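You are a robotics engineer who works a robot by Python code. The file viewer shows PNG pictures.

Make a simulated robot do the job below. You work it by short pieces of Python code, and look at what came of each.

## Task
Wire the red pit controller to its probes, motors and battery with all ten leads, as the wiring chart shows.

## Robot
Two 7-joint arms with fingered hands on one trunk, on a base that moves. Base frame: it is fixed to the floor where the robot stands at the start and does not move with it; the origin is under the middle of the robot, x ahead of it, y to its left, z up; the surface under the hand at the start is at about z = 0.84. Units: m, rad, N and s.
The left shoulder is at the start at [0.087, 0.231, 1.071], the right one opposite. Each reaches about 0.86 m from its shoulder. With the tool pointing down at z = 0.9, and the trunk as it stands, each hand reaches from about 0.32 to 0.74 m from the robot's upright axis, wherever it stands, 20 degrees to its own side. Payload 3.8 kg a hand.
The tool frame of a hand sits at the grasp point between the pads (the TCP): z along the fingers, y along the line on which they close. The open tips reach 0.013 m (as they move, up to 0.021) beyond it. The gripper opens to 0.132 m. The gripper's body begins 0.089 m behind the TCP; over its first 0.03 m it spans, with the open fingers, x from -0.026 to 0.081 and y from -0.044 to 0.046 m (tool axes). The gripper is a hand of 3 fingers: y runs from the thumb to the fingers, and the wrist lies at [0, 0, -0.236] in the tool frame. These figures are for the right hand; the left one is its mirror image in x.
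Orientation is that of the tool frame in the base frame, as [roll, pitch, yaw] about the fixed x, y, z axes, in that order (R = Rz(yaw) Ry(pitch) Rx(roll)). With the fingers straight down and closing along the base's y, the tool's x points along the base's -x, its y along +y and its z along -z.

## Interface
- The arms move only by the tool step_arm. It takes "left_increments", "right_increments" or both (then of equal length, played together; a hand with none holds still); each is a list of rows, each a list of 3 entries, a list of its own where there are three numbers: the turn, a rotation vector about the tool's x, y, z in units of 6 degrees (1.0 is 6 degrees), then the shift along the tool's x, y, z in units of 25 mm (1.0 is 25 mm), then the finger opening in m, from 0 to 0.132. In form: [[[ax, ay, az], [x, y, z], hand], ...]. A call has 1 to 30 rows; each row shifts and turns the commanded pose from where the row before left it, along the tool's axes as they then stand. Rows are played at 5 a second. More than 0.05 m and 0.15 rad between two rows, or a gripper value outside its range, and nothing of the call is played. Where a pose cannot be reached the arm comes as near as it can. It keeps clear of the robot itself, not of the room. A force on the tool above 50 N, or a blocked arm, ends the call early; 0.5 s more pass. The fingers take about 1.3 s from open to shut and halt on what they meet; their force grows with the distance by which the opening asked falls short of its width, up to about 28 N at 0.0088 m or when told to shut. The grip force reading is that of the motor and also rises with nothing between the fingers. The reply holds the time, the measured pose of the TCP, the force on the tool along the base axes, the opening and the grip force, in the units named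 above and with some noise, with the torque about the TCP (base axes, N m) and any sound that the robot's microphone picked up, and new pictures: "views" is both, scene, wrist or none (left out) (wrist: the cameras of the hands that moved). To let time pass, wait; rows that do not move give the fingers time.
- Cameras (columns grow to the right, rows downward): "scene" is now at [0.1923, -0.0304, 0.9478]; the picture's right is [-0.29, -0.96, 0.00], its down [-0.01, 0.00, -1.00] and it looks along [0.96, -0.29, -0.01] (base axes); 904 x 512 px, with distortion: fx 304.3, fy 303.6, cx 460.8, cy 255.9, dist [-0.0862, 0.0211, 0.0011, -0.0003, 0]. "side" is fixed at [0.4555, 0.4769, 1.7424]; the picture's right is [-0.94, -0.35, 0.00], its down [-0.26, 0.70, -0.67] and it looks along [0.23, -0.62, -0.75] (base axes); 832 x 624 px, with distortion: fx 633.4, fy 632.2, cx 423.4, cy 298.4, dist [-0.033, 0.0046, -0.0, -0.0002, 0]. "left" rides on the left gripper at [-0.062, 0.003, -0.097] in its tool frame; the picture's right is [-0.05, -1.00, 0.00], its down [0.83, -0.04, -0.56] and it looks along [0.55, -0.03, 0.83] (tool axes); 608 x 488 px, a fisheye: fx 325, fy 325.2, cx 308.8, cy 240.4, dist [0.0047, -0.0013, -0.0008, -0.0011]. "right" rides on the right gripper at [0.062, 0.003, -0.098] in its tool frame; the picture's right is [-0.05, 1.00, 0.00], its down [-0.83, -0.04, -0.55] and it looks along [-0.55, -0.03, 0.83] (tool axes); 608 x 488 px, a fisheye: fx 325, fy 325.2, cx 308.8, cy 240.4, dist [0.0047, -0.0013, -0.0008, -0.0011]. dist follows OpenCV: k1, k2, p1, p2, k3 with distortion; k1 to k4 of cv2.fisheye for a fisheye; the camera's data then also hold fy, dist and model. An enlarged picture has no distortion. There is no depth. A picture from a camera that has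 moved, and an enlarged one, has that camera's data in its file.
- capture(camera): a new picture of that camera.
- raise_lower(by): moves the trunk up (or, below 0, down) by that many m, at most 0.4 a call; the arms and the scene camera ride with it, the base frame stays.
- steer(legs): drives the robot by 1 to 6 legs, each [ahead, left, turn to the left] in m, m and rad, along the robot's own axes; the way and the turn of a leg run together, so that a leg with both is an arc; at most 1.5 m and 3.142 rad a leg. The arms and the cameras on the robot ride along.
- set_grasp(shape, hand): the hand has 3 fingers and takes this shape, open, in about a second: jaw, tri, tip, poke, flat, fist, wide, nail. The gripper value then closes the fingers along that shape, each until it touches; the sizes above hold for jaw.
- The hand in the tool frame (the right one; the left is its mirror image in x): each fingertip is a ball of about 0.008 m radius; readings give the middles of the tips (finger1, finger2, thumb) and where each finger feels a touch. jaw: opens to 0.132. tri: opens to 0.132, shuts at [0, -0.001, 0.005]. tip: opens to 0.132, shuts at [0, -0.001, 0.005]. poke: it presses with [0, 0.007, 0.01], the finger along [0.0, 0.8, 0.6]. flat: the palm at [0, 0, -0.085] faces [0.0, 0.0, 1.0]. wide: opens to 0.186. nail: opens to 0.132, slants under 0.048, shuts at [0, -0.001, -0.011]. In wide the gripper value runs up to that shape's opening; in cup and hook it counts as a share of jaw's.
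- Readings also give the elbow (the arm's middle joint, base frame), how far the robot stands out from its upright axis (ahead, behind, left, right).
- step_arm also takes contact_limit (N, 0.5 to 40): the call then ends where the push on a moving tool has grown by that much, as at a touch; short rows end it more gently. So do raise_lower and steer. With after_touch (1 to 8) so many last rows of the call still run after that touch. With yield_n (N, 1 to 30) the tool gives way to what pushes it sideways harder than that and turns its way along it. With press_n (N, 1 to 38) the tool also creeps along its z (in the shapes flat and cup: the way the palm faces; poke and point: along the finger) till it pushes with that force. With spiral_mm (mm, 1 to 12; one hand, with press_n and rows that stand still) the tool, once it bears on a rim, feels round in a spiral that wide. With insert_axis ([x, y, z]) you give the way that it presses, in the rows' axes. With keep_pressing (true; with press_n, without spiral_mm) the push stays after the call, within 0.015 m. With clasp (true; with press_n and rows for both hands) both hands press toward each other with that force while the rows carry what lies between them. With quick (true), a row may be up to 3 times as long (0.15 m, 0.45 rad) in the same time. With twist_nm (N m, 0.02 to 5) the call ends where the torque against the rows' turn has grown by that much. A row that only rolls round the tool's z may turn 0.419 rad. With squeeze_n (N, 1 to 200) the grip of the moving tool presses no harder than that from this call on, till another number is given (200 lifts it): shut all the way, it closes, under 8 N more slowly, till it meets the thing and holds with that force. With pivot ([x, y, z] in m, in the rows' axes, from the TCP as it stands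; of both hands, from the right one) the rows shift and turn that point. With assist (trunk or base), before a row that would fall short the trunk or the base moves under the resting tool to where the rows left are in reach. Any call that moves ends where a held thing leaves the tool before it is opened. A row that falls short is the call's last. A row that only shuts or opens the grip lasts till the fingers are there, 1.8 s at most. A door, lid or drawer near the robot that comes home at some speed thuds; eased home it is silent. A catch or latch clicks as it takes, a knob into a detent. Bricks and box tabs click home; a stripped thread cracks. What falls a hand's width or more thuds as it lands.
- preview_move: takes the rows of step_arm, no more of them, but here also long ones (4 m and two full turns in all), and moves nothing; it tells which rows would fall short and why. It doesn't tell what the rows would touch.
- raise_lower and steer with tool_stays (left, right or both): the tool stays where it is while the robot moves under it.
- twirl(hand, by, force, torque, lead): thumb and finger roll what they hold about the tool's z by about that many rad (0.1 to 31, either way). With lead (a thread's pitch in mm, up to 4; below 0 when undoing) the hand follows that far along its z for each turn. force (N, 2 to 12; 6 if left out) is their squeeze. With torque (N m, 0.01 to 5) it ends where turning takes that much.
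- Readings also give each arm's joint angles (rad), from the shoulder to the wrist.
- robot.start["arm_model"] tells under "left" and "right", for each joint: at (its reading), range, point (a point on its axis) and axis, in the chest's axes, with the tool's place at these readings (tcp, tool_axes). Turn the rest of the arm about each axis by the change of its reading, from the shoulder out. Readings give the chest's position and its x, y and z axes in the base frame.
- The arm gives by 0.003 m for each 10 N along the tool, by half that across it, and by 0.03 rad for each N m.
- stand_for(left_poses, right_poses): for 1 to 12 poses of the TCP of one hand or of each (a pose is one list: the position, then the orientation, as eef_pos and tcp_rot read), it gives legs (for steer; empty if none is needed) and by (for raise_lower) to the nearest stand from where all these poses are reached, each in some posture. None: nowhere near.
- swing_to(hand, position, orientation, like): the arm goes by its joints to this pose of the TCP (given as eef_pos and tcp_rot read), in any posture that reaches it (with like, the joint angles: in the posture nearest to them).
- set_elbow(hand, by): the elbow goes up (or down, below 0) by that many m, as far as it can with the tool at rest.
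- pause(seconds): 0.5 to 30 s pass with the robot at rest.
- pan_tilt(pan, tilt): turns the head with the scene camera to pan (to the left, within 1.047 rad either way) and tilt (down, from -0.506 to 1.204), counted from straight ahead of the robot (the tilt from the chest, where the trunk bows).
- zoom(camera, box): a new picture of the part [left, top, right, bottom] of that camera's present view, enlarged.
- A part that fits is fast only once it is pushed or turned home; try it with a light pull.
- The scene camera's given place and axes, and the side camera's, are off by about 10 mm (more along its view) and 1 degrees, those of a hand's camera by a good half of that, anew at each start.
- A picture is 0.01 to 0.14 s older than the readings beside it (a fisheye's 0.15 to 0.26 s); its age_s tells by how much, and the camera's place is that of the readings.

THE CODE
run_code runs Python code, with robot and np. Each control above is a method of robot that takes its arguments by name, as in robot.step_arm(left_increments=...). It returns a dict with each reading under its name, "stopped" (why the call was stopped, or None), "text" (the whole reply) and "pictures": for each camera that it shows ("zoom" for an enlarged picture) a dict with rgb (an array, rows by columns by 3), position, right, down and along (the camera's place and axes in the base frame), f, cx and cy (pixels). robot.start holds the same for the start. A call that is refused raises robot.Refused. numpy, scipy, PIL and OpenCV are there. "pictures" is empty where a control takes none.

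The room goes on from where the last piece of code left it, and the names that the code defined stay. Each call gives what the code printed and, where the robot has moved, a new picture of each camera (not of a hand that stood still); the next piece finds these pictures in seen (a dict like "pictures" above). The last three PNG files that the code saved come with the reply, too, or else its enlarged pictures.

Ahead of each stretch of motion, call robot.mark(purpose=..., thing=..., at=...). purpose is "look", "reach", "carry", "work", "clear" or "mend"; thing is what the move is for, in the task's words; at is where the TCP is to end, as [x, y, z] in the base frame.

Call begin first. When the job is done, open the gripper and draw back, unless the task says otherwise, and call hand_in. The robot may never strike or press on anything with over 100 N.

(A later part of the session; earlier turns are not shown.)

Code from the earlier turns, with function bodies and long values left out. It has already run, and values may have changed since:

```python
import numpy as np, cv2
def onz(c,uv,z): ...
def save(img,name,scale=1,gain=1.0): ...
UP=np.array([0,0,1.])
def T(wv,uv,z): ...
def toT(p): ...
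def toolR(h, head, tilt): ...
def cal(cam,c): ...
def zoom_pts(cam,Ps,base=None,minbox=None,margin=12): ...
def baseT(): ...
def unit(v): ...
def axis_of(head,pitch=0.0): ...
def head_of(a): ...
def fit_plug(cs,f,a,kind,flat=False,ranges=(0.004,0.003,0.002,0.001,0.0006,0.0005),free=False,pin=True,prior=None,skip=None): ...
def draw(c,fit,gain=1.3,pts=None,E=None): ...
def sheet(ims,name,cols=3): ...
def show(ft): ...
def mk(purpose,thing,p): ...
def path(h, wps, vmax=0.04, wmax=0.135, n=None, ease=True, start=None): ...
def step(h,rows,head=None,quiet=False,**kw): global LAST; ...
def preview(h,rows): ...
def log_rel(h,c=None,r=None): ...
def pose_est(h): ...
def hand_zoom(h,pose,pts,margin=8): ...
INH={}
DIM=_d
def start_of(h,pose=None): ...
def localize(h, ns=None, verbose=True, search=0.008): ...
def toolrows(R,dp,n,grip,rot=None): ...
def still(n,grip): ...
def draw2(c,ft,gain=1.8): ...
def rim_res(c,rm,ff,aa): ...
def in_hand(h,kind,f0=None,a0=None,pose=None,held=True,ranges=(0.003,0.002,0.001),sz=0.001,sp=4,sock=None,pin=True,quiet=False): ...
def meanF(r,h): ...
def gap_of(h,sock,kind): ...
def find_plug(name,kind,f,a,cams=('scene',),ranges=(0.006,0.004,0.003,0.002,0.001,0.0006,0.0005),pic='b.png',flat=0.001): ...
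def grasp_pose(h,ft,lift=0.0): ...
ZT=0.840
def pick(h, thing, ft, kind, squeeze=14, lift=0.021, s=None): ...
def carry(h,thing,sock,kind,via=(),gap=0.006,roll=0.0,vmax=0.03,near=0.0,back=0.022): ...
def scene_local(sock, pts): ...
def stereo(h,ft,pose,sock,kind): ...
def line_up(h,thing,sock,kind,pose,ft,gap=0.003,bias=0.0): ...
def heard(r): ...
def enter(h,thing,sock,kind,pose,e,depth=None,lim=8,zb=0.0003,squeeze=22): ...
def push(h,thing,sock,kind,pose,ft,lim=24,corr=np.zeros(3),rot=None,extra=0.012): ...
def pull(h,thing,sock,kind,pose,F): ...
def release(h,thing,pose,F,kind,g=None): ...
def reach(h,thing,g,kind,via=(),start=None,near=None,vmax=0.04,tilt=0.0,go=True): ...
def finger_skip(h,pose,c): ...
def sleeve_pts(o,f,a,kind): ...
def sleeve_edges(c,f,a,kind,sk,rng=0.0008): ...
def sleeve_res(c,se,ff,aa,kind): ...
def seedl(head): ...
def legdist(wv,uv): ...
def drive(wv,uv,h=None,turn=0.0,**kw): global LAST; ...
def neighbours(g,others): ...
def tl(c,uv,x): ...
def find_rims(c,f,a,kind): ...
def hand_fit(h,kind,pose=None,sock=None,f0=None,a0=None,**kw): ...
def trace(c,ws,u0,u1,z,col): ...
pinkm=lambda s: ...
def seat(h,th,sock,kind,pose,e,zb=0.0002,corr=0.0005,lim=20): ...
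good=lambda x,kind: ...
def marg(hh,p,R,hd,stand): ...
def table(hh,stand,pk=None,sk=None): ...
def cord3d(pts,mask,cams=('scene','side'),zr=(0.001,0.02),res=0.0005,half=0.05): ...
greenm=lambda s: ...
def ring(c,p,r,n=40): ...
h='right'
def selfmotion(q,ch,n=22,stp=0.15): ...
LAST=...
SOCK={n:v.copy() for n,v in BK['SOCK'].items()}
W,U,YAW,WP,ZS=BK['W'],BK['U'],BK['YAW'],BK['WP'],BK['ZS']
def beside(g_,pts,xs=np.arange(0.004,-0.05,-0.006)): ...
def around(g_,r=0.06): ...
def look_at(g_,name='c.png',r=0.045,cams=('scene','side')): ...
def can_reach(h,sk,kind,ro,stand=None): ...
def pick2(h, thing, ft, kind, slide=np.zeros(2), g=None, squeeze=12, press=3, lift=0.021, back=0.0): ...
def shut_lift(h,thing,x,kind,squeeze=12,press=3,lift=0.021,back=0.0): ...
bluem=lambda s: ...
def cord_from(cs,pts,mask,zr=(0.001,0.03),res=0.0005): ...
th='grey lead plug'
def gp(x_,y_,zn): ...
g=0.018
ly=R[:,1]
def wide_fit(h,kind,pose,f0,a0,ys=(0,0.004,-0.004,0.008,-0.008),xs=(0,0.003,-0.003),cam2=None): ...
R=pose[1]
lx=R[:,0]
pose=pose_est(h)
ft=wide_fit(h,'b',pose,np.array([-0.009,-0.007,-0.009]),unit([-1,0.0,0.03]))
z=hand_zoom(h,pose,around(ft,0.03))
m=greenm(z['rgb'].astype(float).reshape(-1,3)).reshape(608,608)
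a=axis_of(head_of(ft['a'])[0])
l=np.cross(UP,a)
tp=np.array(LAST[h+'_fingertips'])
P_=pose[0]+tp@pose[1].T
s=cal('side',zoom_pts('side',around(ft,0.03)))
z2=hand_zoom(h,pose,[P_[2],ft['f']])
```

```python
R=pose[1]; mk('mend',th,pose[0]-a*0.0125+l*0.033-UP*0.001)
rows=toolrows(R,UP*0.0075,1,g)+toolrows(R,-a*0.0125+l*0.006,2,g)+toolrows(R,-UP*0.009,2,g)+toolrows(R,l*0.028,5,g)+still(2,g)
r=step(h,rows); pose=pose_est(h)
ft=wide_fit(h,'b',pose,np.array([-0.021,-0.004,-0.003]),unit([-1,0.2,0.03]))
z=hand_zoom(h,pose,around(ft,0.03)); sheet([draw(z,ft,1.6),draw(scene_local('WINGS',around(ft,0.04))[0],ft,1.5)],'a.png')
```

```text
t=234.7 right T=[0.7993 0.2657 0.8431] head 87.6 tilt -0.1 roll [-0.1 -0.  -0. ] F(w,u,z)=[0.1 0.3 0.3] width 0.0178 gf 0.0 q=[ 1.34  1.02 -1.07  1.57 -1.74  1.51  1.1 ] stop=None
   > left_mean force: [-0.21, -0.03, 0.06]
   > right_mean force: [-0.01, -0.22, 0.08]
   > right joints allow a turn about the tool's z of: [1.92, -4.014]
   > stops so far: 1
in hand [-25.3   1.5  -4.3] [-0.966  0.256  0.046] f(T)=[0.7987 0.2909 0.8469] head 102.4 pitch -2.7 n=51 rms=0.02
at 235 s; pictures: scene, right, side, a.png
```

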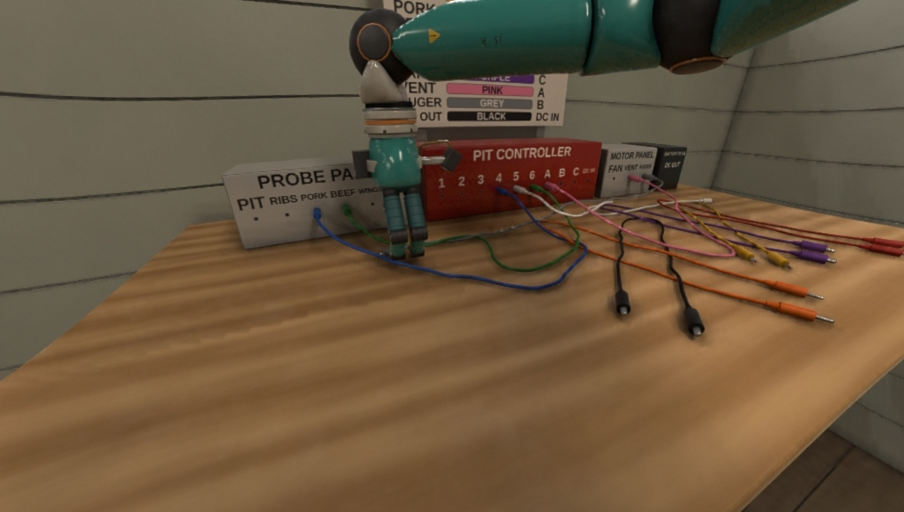

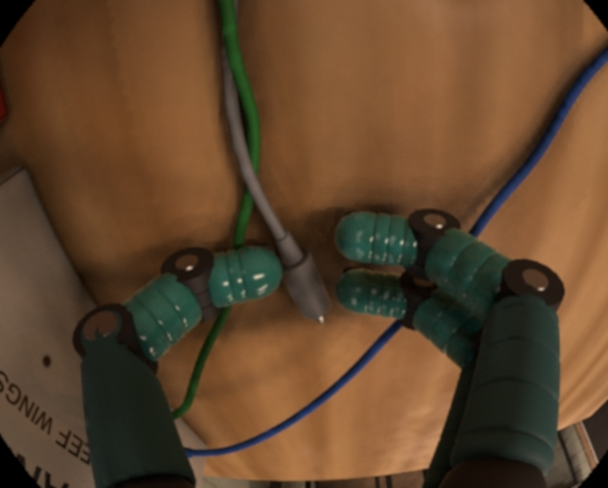

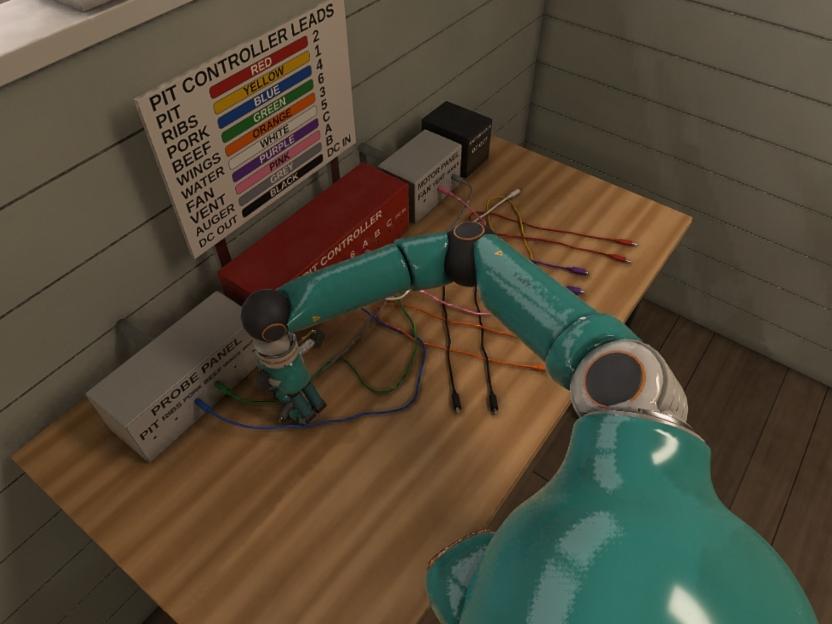

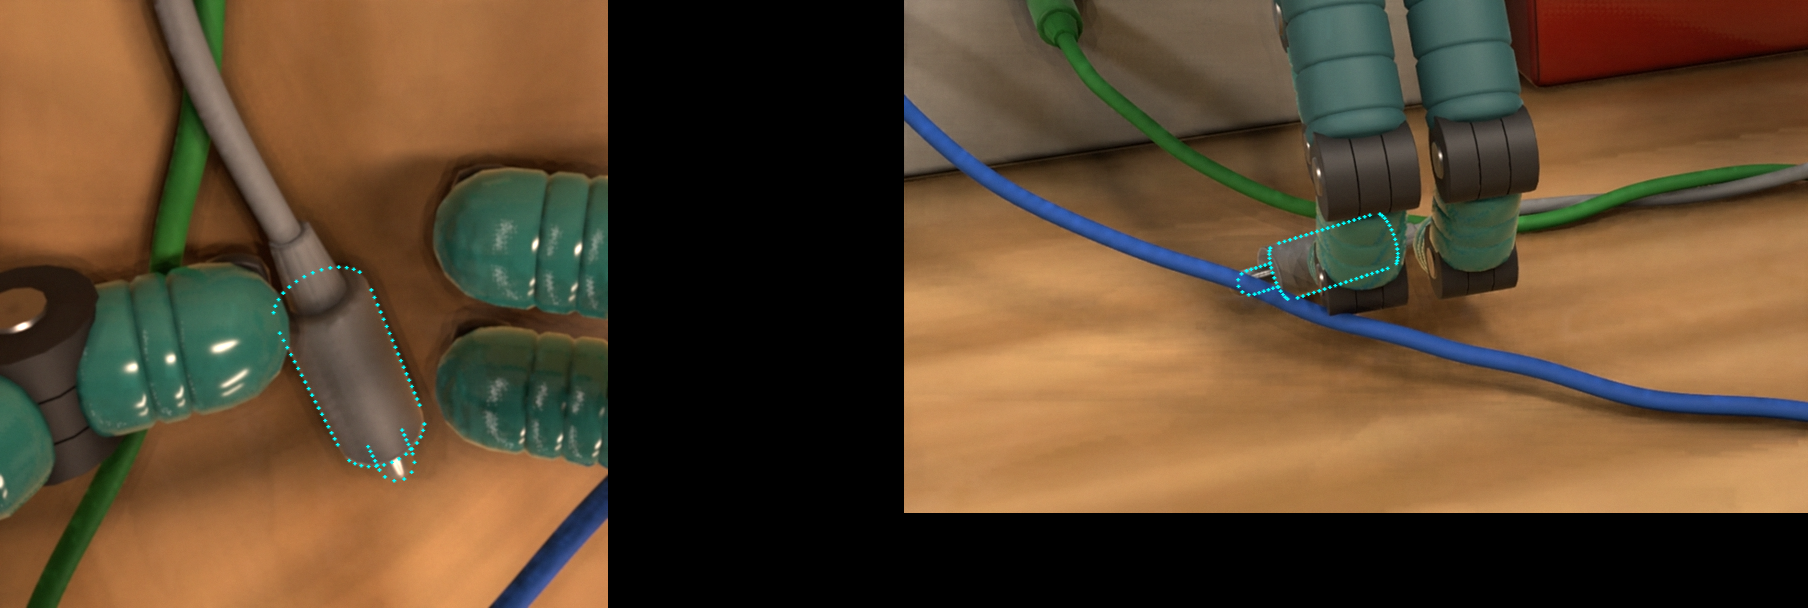

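```python
hd=head_of(ft['a'])[0]+5.0; a=axis_of(head_of(ft['a'])[0]); Rn=toolR(h,hd,0); pg=ft['f']-a*0.0215+Rn[:,1]*0.0048; pg[2]=0.839
mk('reach',th,pg); st=start_of(h,pose)
rows,ps,he=path(h,[(pg,hd,0,g)],start=st,n=3,ease=False); r=step(h,rows+still(3,g),head=he,press_n=3); pose=pose_est(h)
x=wide_fit(h,'b',pose,np.array([-0.0222,-0.006,-0.0095]),unit([-1,-0.05,0.03]),ys=(0,0.002,-0.002),xs=(0,0.002,-0.002))
z=hand_zoom(h,pose,around(x,0.03)); sheet([draw(z,x,1.6),draw(scene_local('WINGS',around(x,0.04))[0],x,1.5)],'a.png')
```

```text
t=236.2 right T=[0.7985 0.2678 0.8365] head 107.7 tilt -0.1 roll [-0. -0. -0.] F(w,u,z)=[-0.4 -1.5  2.3] width 0.0180 gf 0.0 q=[ 1.34  1.01 -1.09  1.57 -1.74  1.49  0.76] stop=None
   > left_mean force: [0.13, 0.37, 0.02]
   > right_mean force: [-0.34, -2.0, 3.08]
   > right_touch: [[0.0109, 0.017, -0.0035], [-0.0125, 0.0165, -0.003], -]
   > right joints allow a turn about the tool's z of: [2.269, -3.665]
   > stops so far: 1
in hand [-27.1  -1.4  -9.1] [-0.992  0.043  0.116] f(T)=[0.7909 0.294  0.8454] head 110.2 pitch -6.7 n=52 rms=0.05
at 236 s; pictures: scene, right, side, a.png
```

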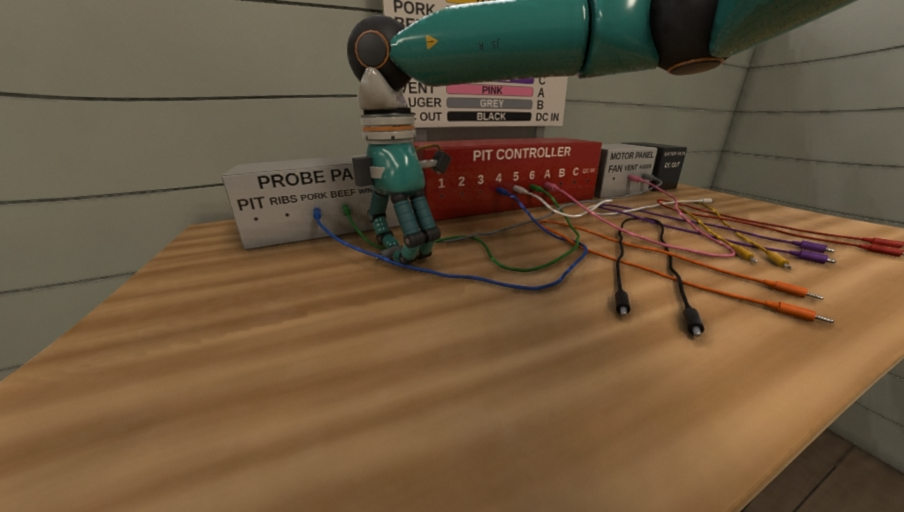

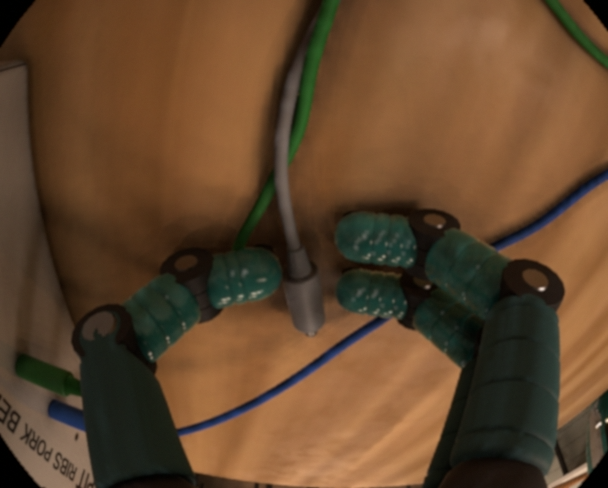

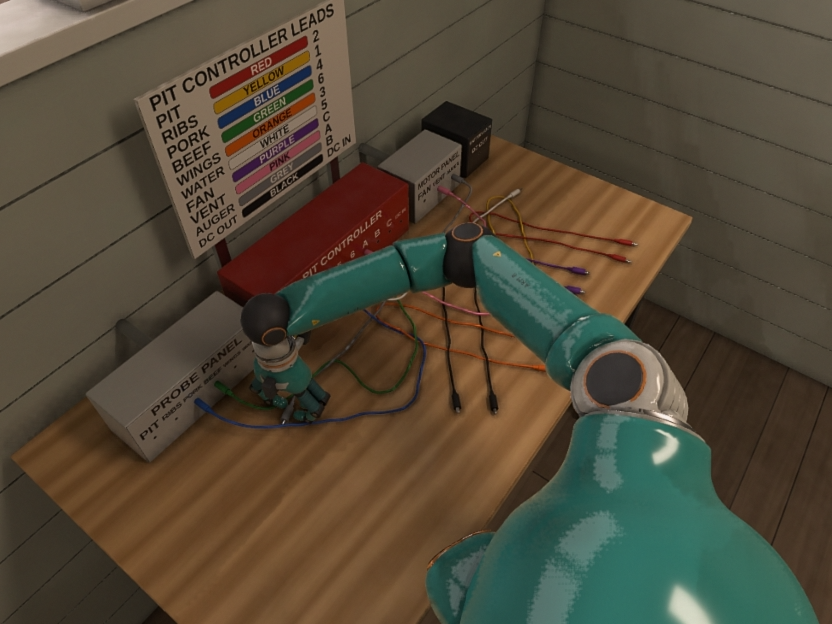

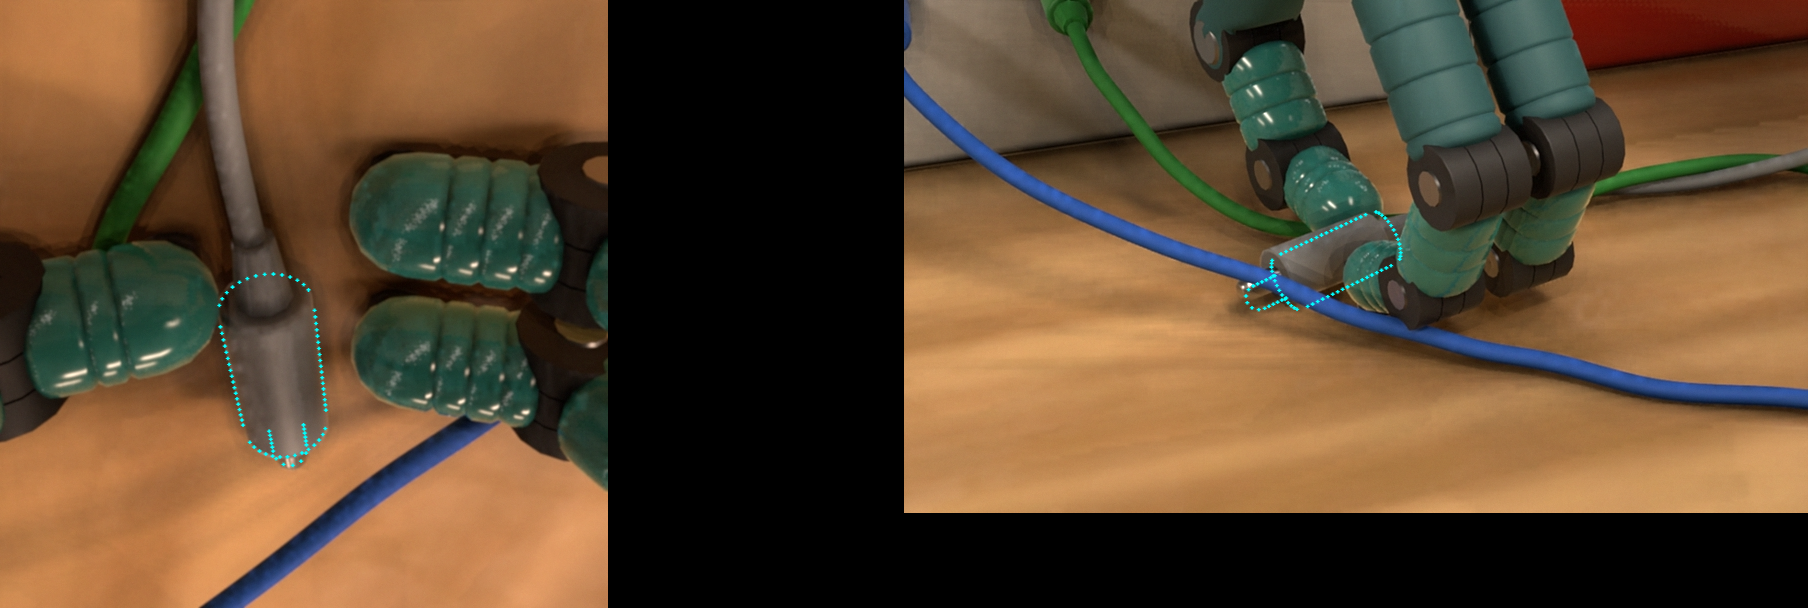

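```python
R=pose[1]; mk('reach',th,pose[0]+x['a']*0.006)
a=axis_of(head_of(x['a'])[0]); l=np.cross(UP,a)
r=step(h,toolrows(R,UP*0.0012-l*0.0015,1,g)+toolrows(R,a*0.006-l*0.001,2,g,UP*np.radians(3))+still(3,g),press_n=1.5); pose=pose_est(h)
x=wide_fit(h,'b',pose,np.array([-0.0222,-0.003,-0.009]),unit([-1,-0.03,0.1]),ys=(0,0.002,-0.002),xs=(0,0.002,-0.002))
z=hand_zoom(h,pose,around(x,0.03)); sheet([draw(z,x,1.6),draw(scene_local('WINGS',around(x,0.04))[0],x,1.5)],'a.png')
```

```text
t=237.6 right T=[0.7972 0.2747 0.8376] head 110.7 tilt -0.1 roll [ 0.1 -0.   0. ] F(w,u,z)=[-0.5 -1.8  0.7] width 0.0180 gf 0.0 q=[ 1.35  1.   -1.1   1.56 -1.74  1.5   0.72] stop=None
   > left_mean force: [0.2, 0.1, -0.09]
   > right_mean force: [-0.95, -1.73, 1.75]
   > right joints allow a turn about the tool's z of: [2.269, -3.665]
   > stops so far: 1
in hand [-19.8  -2.9  -9.1] [-0.994  0.     0.11 ] f(T)=[0.7936 0.2939 0.8467] head 110.6 pitch -6.4 n=54 rms=0.04
at 238 s; pictures: scene, right, side, a.png
```

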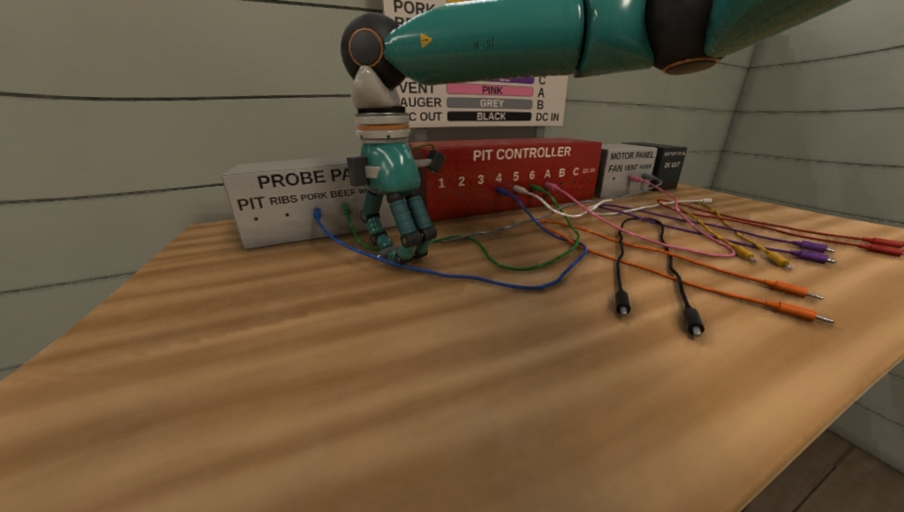

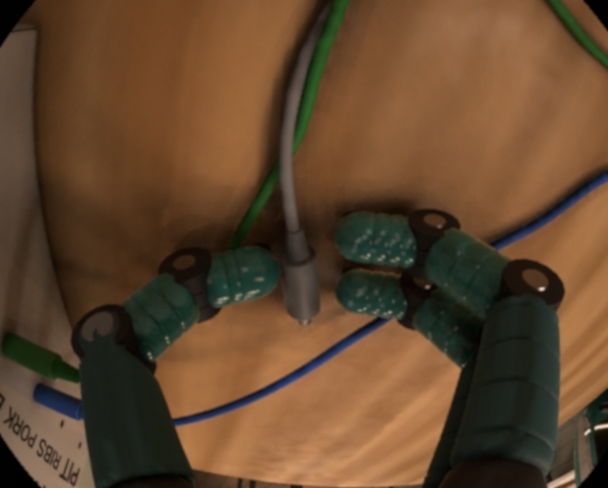

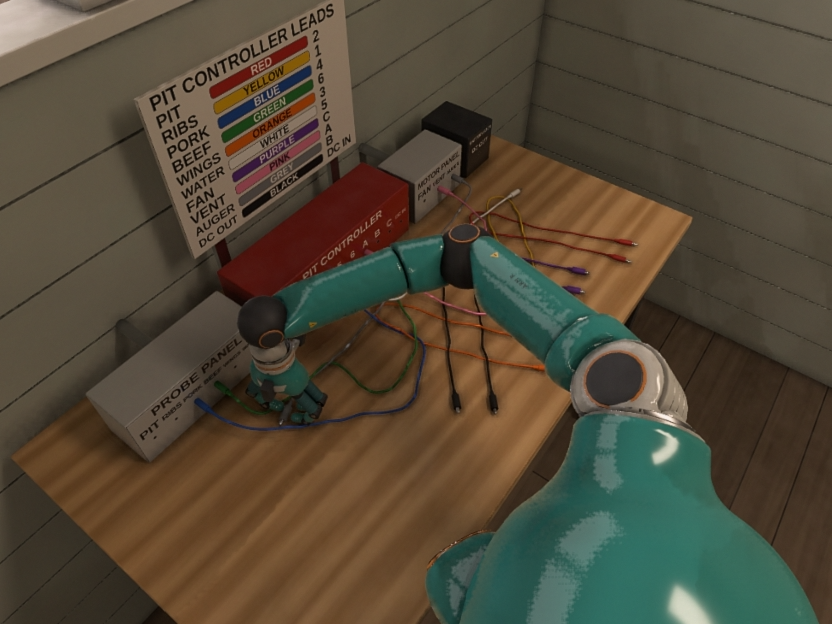

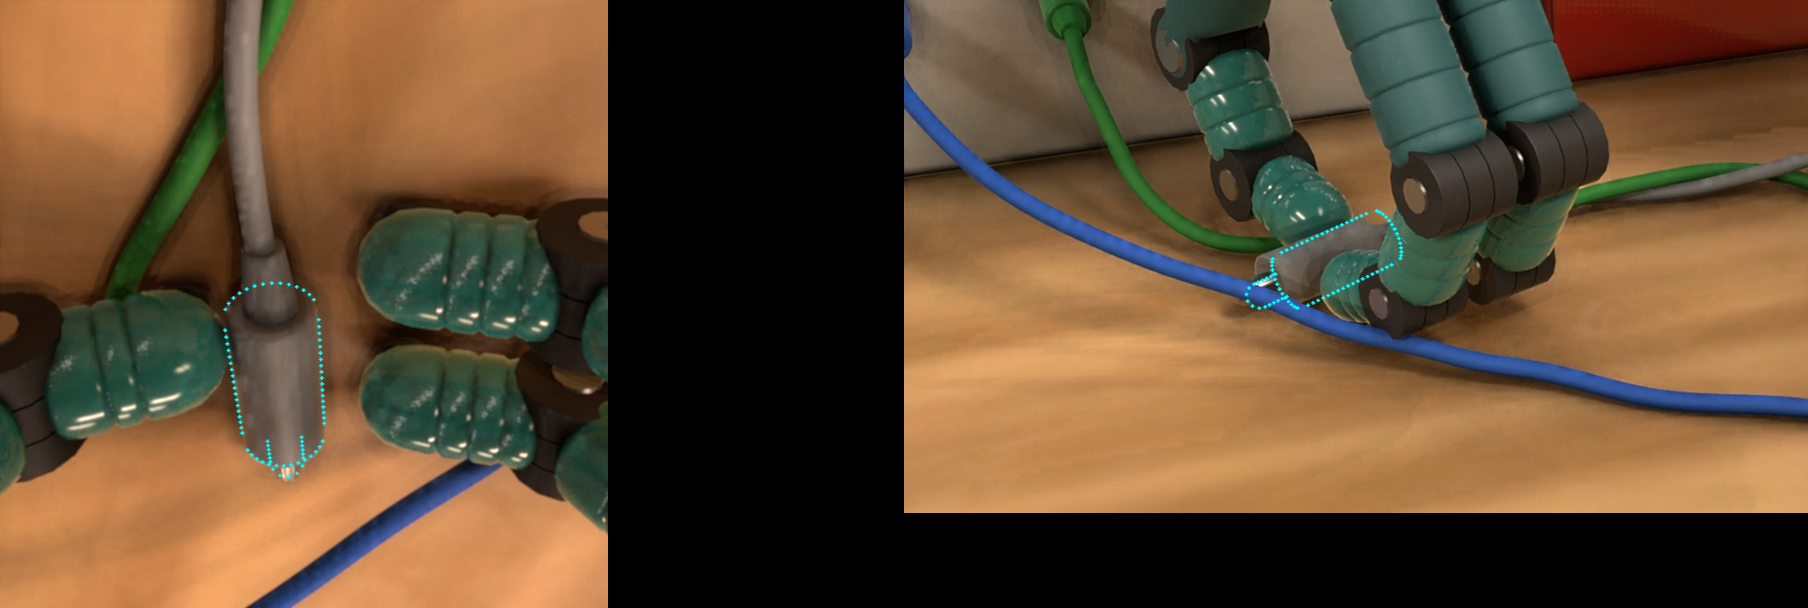

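```python
R=pose[1]; a=axis_of(110.7); l=np.cross(UP,a); mk('reach',th,pose[0])
r=step(h,toolrows(R,-a*0.0022+UP*0.0006,2,g,l*np.radians(4))+still(1,g),press_n=2)
x=shut_lift(h,th,x,'b',squeeze=12,press=2.5)
```

```text
t=238.9 right T=[0.7998 0.2727 0.8384] head 110.5 tilt -4.1 roll [ 0.1 -0.   0. ] F(w,u,z)=[-0.2  0.3  3. ] width 0.0182 gf 0.0 q=[ 1.37  0.97 -1.13  1.57 -1.79  1.53  0.75] stop=None
   > right_touch: [-, [-0.0163, 0.0119, -0.0028], -]
   > right joints allow a turn about the tool's z of: [2.269, -3.665]
   > stops so far: 1
shut: width 0.0065 gf 12.1 [[0.0114, 0.0041, -0.0084], [-0.0112, 0.0065, -0.0101], [-0.0001, -0.0072, -0.0106]]
lifted: width 0.0064 gf 11.9 F [0.5 0.4 1.2]
in hand f [-26.7  -2.2  -8.6] yaw -5.0 pitch -1.3 n 25 rms 0.04
at 242 s; pictures: scene, right, side, a.png
```

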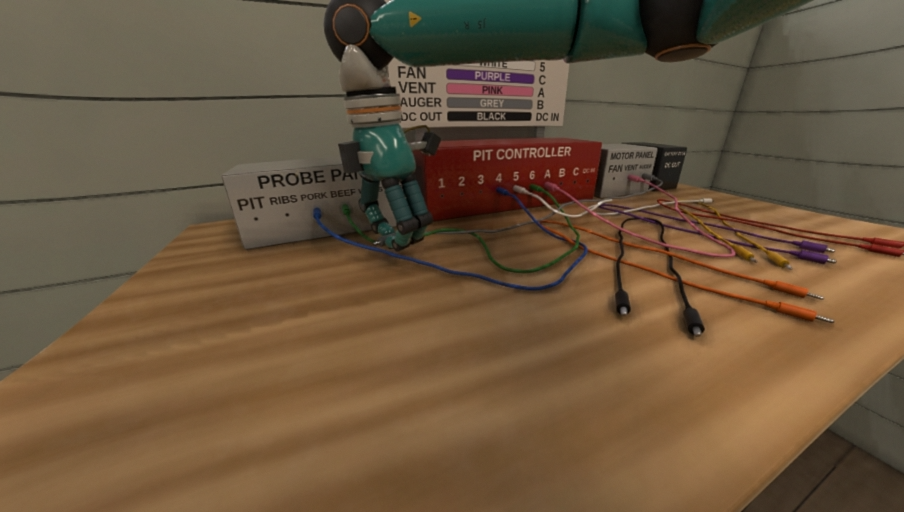

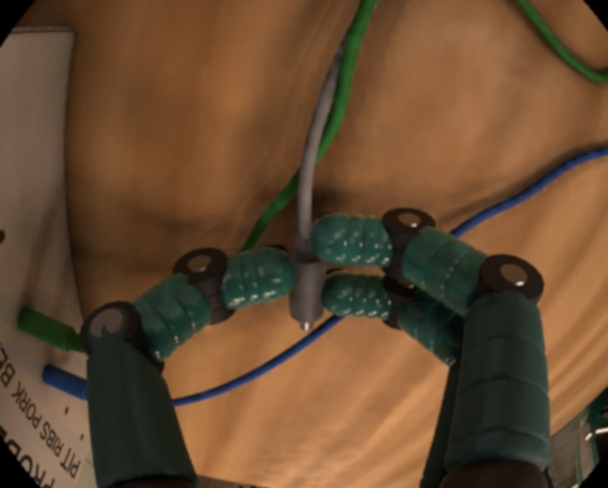

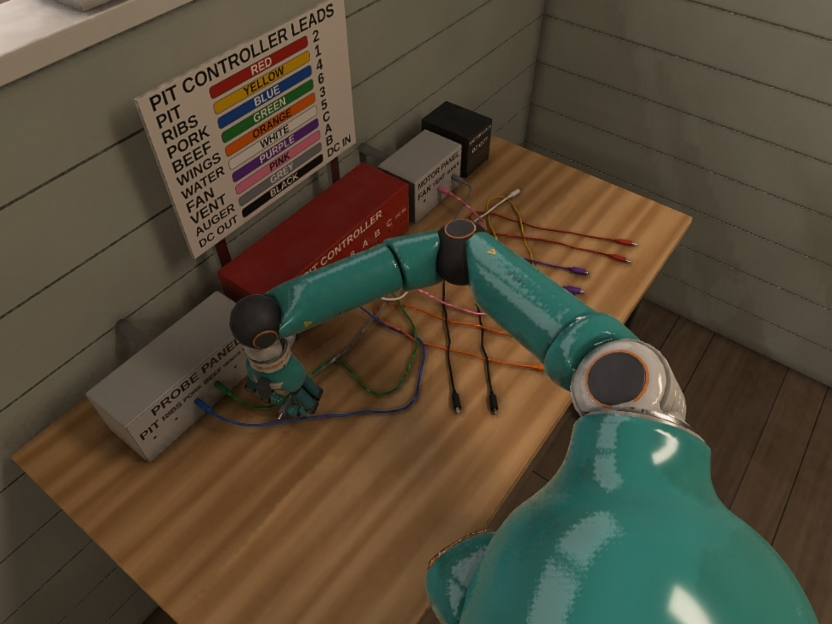

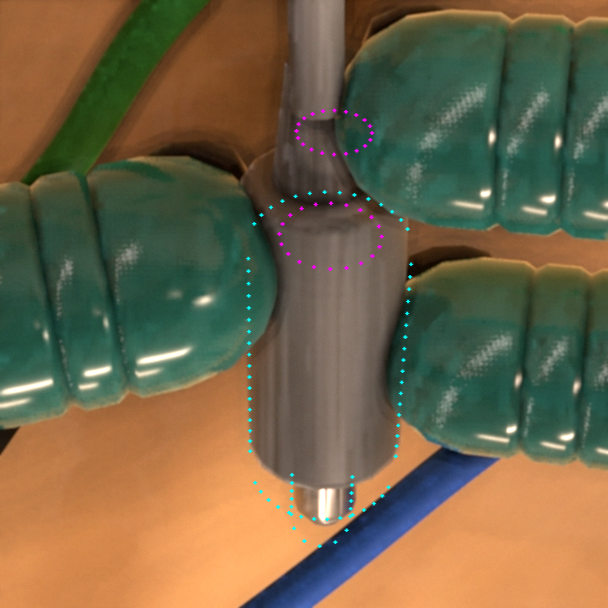

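```python
pose=pose_est(h)
for f0 in (-0.0225,-0.0215):
    x=in_hand(h,'b',np.array([f0,-0.0025,-0.009]),unit([-1,-0.08,0]),pose,ranges=(0.0015,0.001))
save(draw2(x['cs'][0],x),'a.png')
for stand in [(0.26,0.32,15),(0.27,0.305,12),(0.28,0.29,12),(0.25,0.34,15)]: print(stand,can_reach(h,'B','b',14,stand),can_reach(h,'C','b',14,stand))
```

```text
in hand f [-21.5  -1.6 -10.2] yaw -3.0 pitch 4.0 tip [-31.7  -2.1 -10.9] n 24 rms 0.06 sleeve 5 rims [(26.15, -0.498)]
in hand f [-21.3  -1.6 -10.3] yaw -3.1 pitch 3.9 tip [-31.4  -2.1 -11. ] n 25 rms 0.04 sleeve 5 rims [(26.15, -0.52)]
(0.26, 0.32, 15) (np.float64(0.7), array([ 1.42,  1.43, -1.51,  0.89, -0.96,  1.31,  1.38])) (np.float64(0.64), array([ 1.4 ,  1.4 , -1.52,  0.7 , -0.91,  1.37,  1.24]))
(0.27, 0.305, 12) (np.float64(0.71), array([ 1.46,  1.39, -1.5 ,  0.95, -1.01,  1.29,  1.45])) (np.float64(0.66), array([ 1.45,  1.37, -1.51,  0.8 , -0.96,  1.35,  1.32]))
(0.28, 0.29, 12) (np.float64(0.75), array([ 1.46,  1.43, -1.49,  1.07, -1.03,  1.26,  1.52])) (np.float64(0.71), array([ 1.44,  1.43, -1.5 ,  0.95, -0.99,  1.3 ,  1.4 ]))
(0.25, 0.34, 15) (np.float64(0.63), array([ 1.42,  1.36, -1.52,  0.69, -0.93,  1.37,  1.27])) (np.float64(0.31), array([ 1.41,  1.24, -1.53,  0.34, -0.89,  1.49,  1.07]))
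at 242 s; pictures: a.png
```

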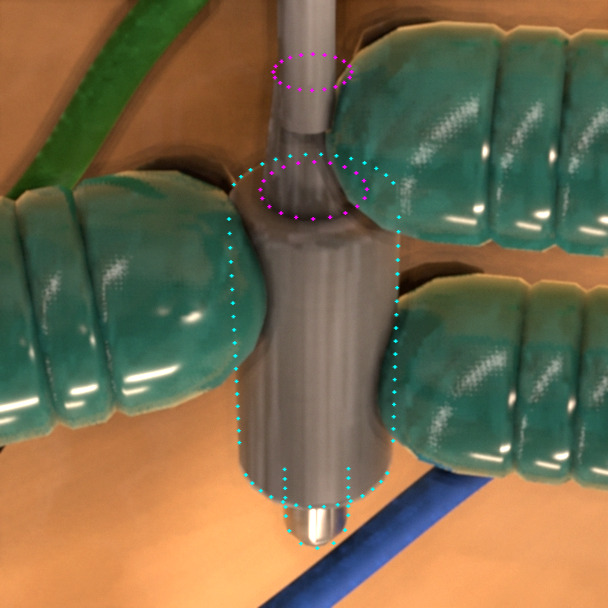

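```python
INH[h]=(x['ft'],x['at']); mk('carry',th+' to B',SOCK['B']-W*0.04)
rows,ps,he=path(h,[(T(0.785,0.25,0.895),98,-2,0),(T(0.745,0.14,0.935),55,0,0)],start=start_of(h),vmax=0.03); pv=preview(h,rows); assert pv.startswith('every'),pv
r=step(h,rows,head=he)
drive(0.263,0.316,h,turn=baseT()[2])
```

```text
t=244.1 right T=[0.7459 0.1408 0.9366] head 55.0 tilt 0.2 roll [ 0.1  0.  -0. ] F(w,u,z)=[ 1.2 -0.2 -0.6] width 0.0063 gf 12.5 q=[ 1.24  1.48 -0.91  1.91 -1.52  1.55  1.58] stop=None
   > right_touch: [[0.011, 0.0019, -0.0063], [-0.0112, 0.0058, -0.0109], [-0.0007, -0.0066, -0.0118]]
   > right joints allow a turn about the tool's z of: [1.396, -4.538]
   > stops so far: 1
base [ 0.263  0.317 13.446] None []
t=245.8 right T=[0.7739 0.0845 0.9368] head 55.2 tilt 0.1 roll [-0.  0.  0.] F(w,u,z)=[ 0.5  1.3 -0.7] width 0.0059 gf 11.9 q=[ 1.25  1.48 -0.91  1.91 -1.52  1.55  1.58] stop=None
   > right_touch: [[0.0085, 0.003, -0.0044], [-0.0116, 0.0048, -0.0101], [-0.001, -0.0074, -0.0104]]
   > stops so far: 1
at 246 s; pictures: scene, right, left, side
```

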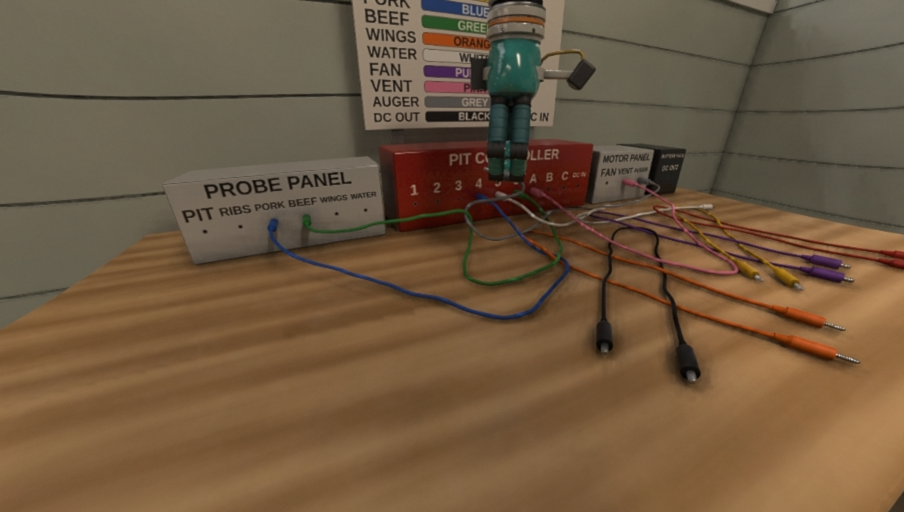

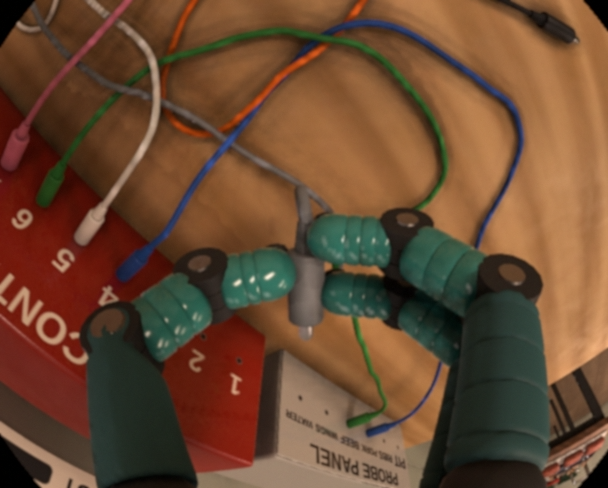

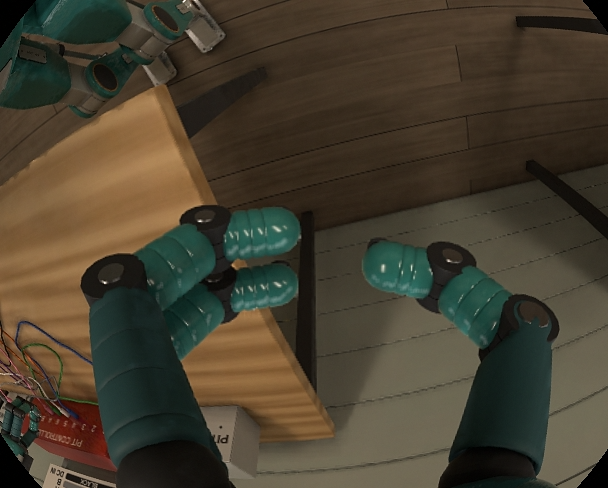

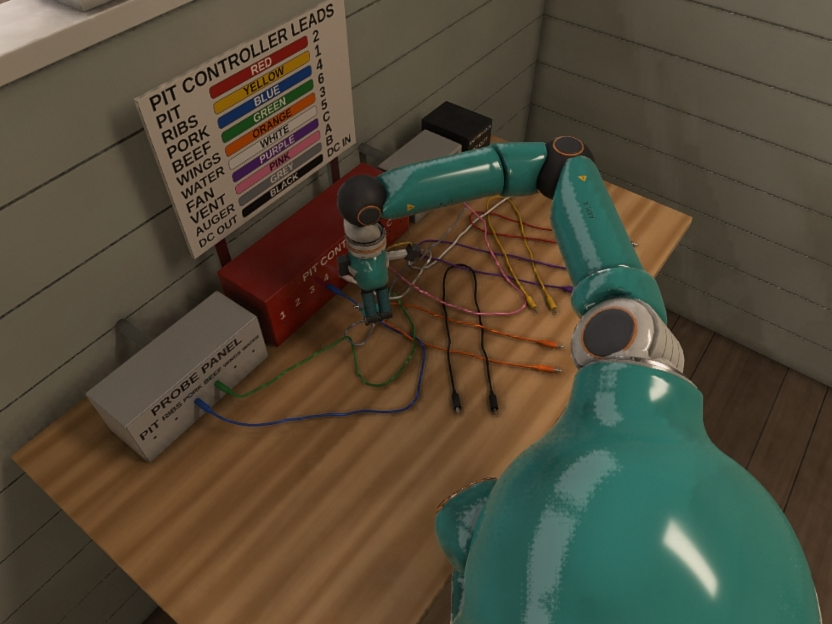

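```python
log_rel(h); pose=pose_est(h)
x=in_hand(h,'b',INH[h][0],INH[h][1],pose,ranges=(0.002,0.001),sp=10); x=in_hand(h,'b',x['ft'],x['at'],pose,ranges=(0.001,),sp=10)
s=scene_local('2',[x['f']+UP*0.02,x['f']-UP*0.07,x['f']-x['a']*0.08,x['f']+U*0.06])[0]
sheet([draw2(x['cs'][0],x),draw(s,x,1.5)],'a.png')
```

```text
in hand f [-21.1  -1.9 -13.7] yaw -3.4 pitch 15.2 tip [-30.9  -2.5 -16.4] n 29 rms 0.05 sleeve 5 rims [(26.2, -0.4)]
in hand f [-20.9  -1.9 -13.9] yaw -3.5 pitch 14.9 tip [-30.7  -2.5 -16.5] n 27 rms 0.03 sleeve 5 rims [(26.15, -0.376)]
at 246 s; pictures: a.png
```

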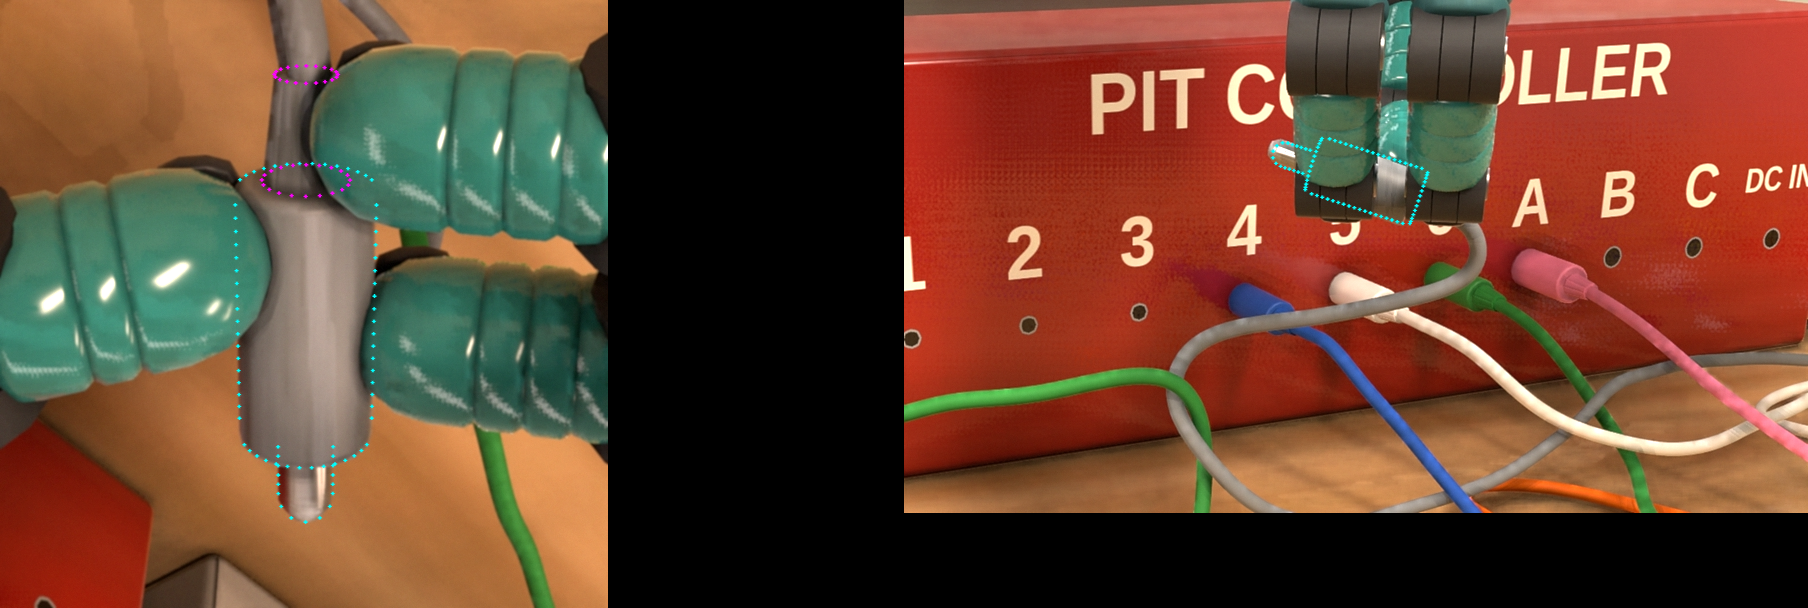

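```python
INH[h]=(x['ft'],x['at']); mk('carry',th+' to B',SOCK['B']-W*0.04)
ex=np.array([-np.radians(14),0,0])
rows,ps,he=path(h,[(T(0.775,0.03,0.918),28,0,0,ex*0.3),(T(0.795,-0.06,0.902),8,0,0,ex*0.9),(T(0.825,-0.085,0.885),4,0,0,ex)],start=start_of(h),vmax=0.022); pv=preview(h,rows); assert pv.startswith('every'),pv
print(len(rows),toT(ps[-1][1][:,1]))
r=step(h,rows+still(3,0),head=he,squeeze_n=18); log_rel(h); pose=localize(h)[0]
x=in_hand(h,'b',INH[h][0],INH[h][1],pose,ranges=(0.002,0.001),sp=10); x=in_hand(h,'b',x['ft'],x['at'],pose,ranges=(0.001,),sp=10)
s=scene_local('B',[x['f']+UP*0.02,x['f']-UP*0.04,x['f']-x['a']*0.08,x['f']+U*0.16])[0]
sheet([draw2(x['cs'][0],x),draw(s,x,1.5)],'a.png')
```

```text
11 [-0.0677  0.9679  0.2419]
t=248.7 right T=[ 0.8252 -0.0846  0.8843] head 4.0 tilt -0.1 roll [-14.  -0.  -0.] F(w,u,z)=[-0.8  1.   0. ] width 0.0039 gf 18.0 q=[ 0.97  1.61 -0.91  1.34 -1.18  1.32  1.67] stop=None
   > left_mean force: [0.0, 0.05, -0.19]
   > right_mean force: [-0.04, -0.08, 0.15]
   > right_touch: [[0.0082, 0.0023, -0.0031], [-0.0103, 0.0051, -0.0095], [-0.0002, -0.0079, -0.0089]]
   > right joints allow a turn about the tool's z of: [1.396, -4.712]
   > stops so far: 1
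localize ['1', '2', 'B', 'C', 'FAN'] shift [ 1.6  0.1 -0.2] res 0.1
in hand f [-20.5  -2.5 -12.9] yaw -5.3 pitch 12.6 tip [-30.4  -3.5 -15.2] n 30 rms 0.04 sleeve 4 rims [(26.15, -0.399)]
in hand f [-20.8  -2.5 -12.7] yaw -5.3 pitch 12.8 tip [-30.7  -3.5 -15. ] n 30 rms 0.05 sleeve 4 rims [(26.25, -0.399), (36.0, -0.012)]
at 249 s; pictures: scene, right, side, a.png
```

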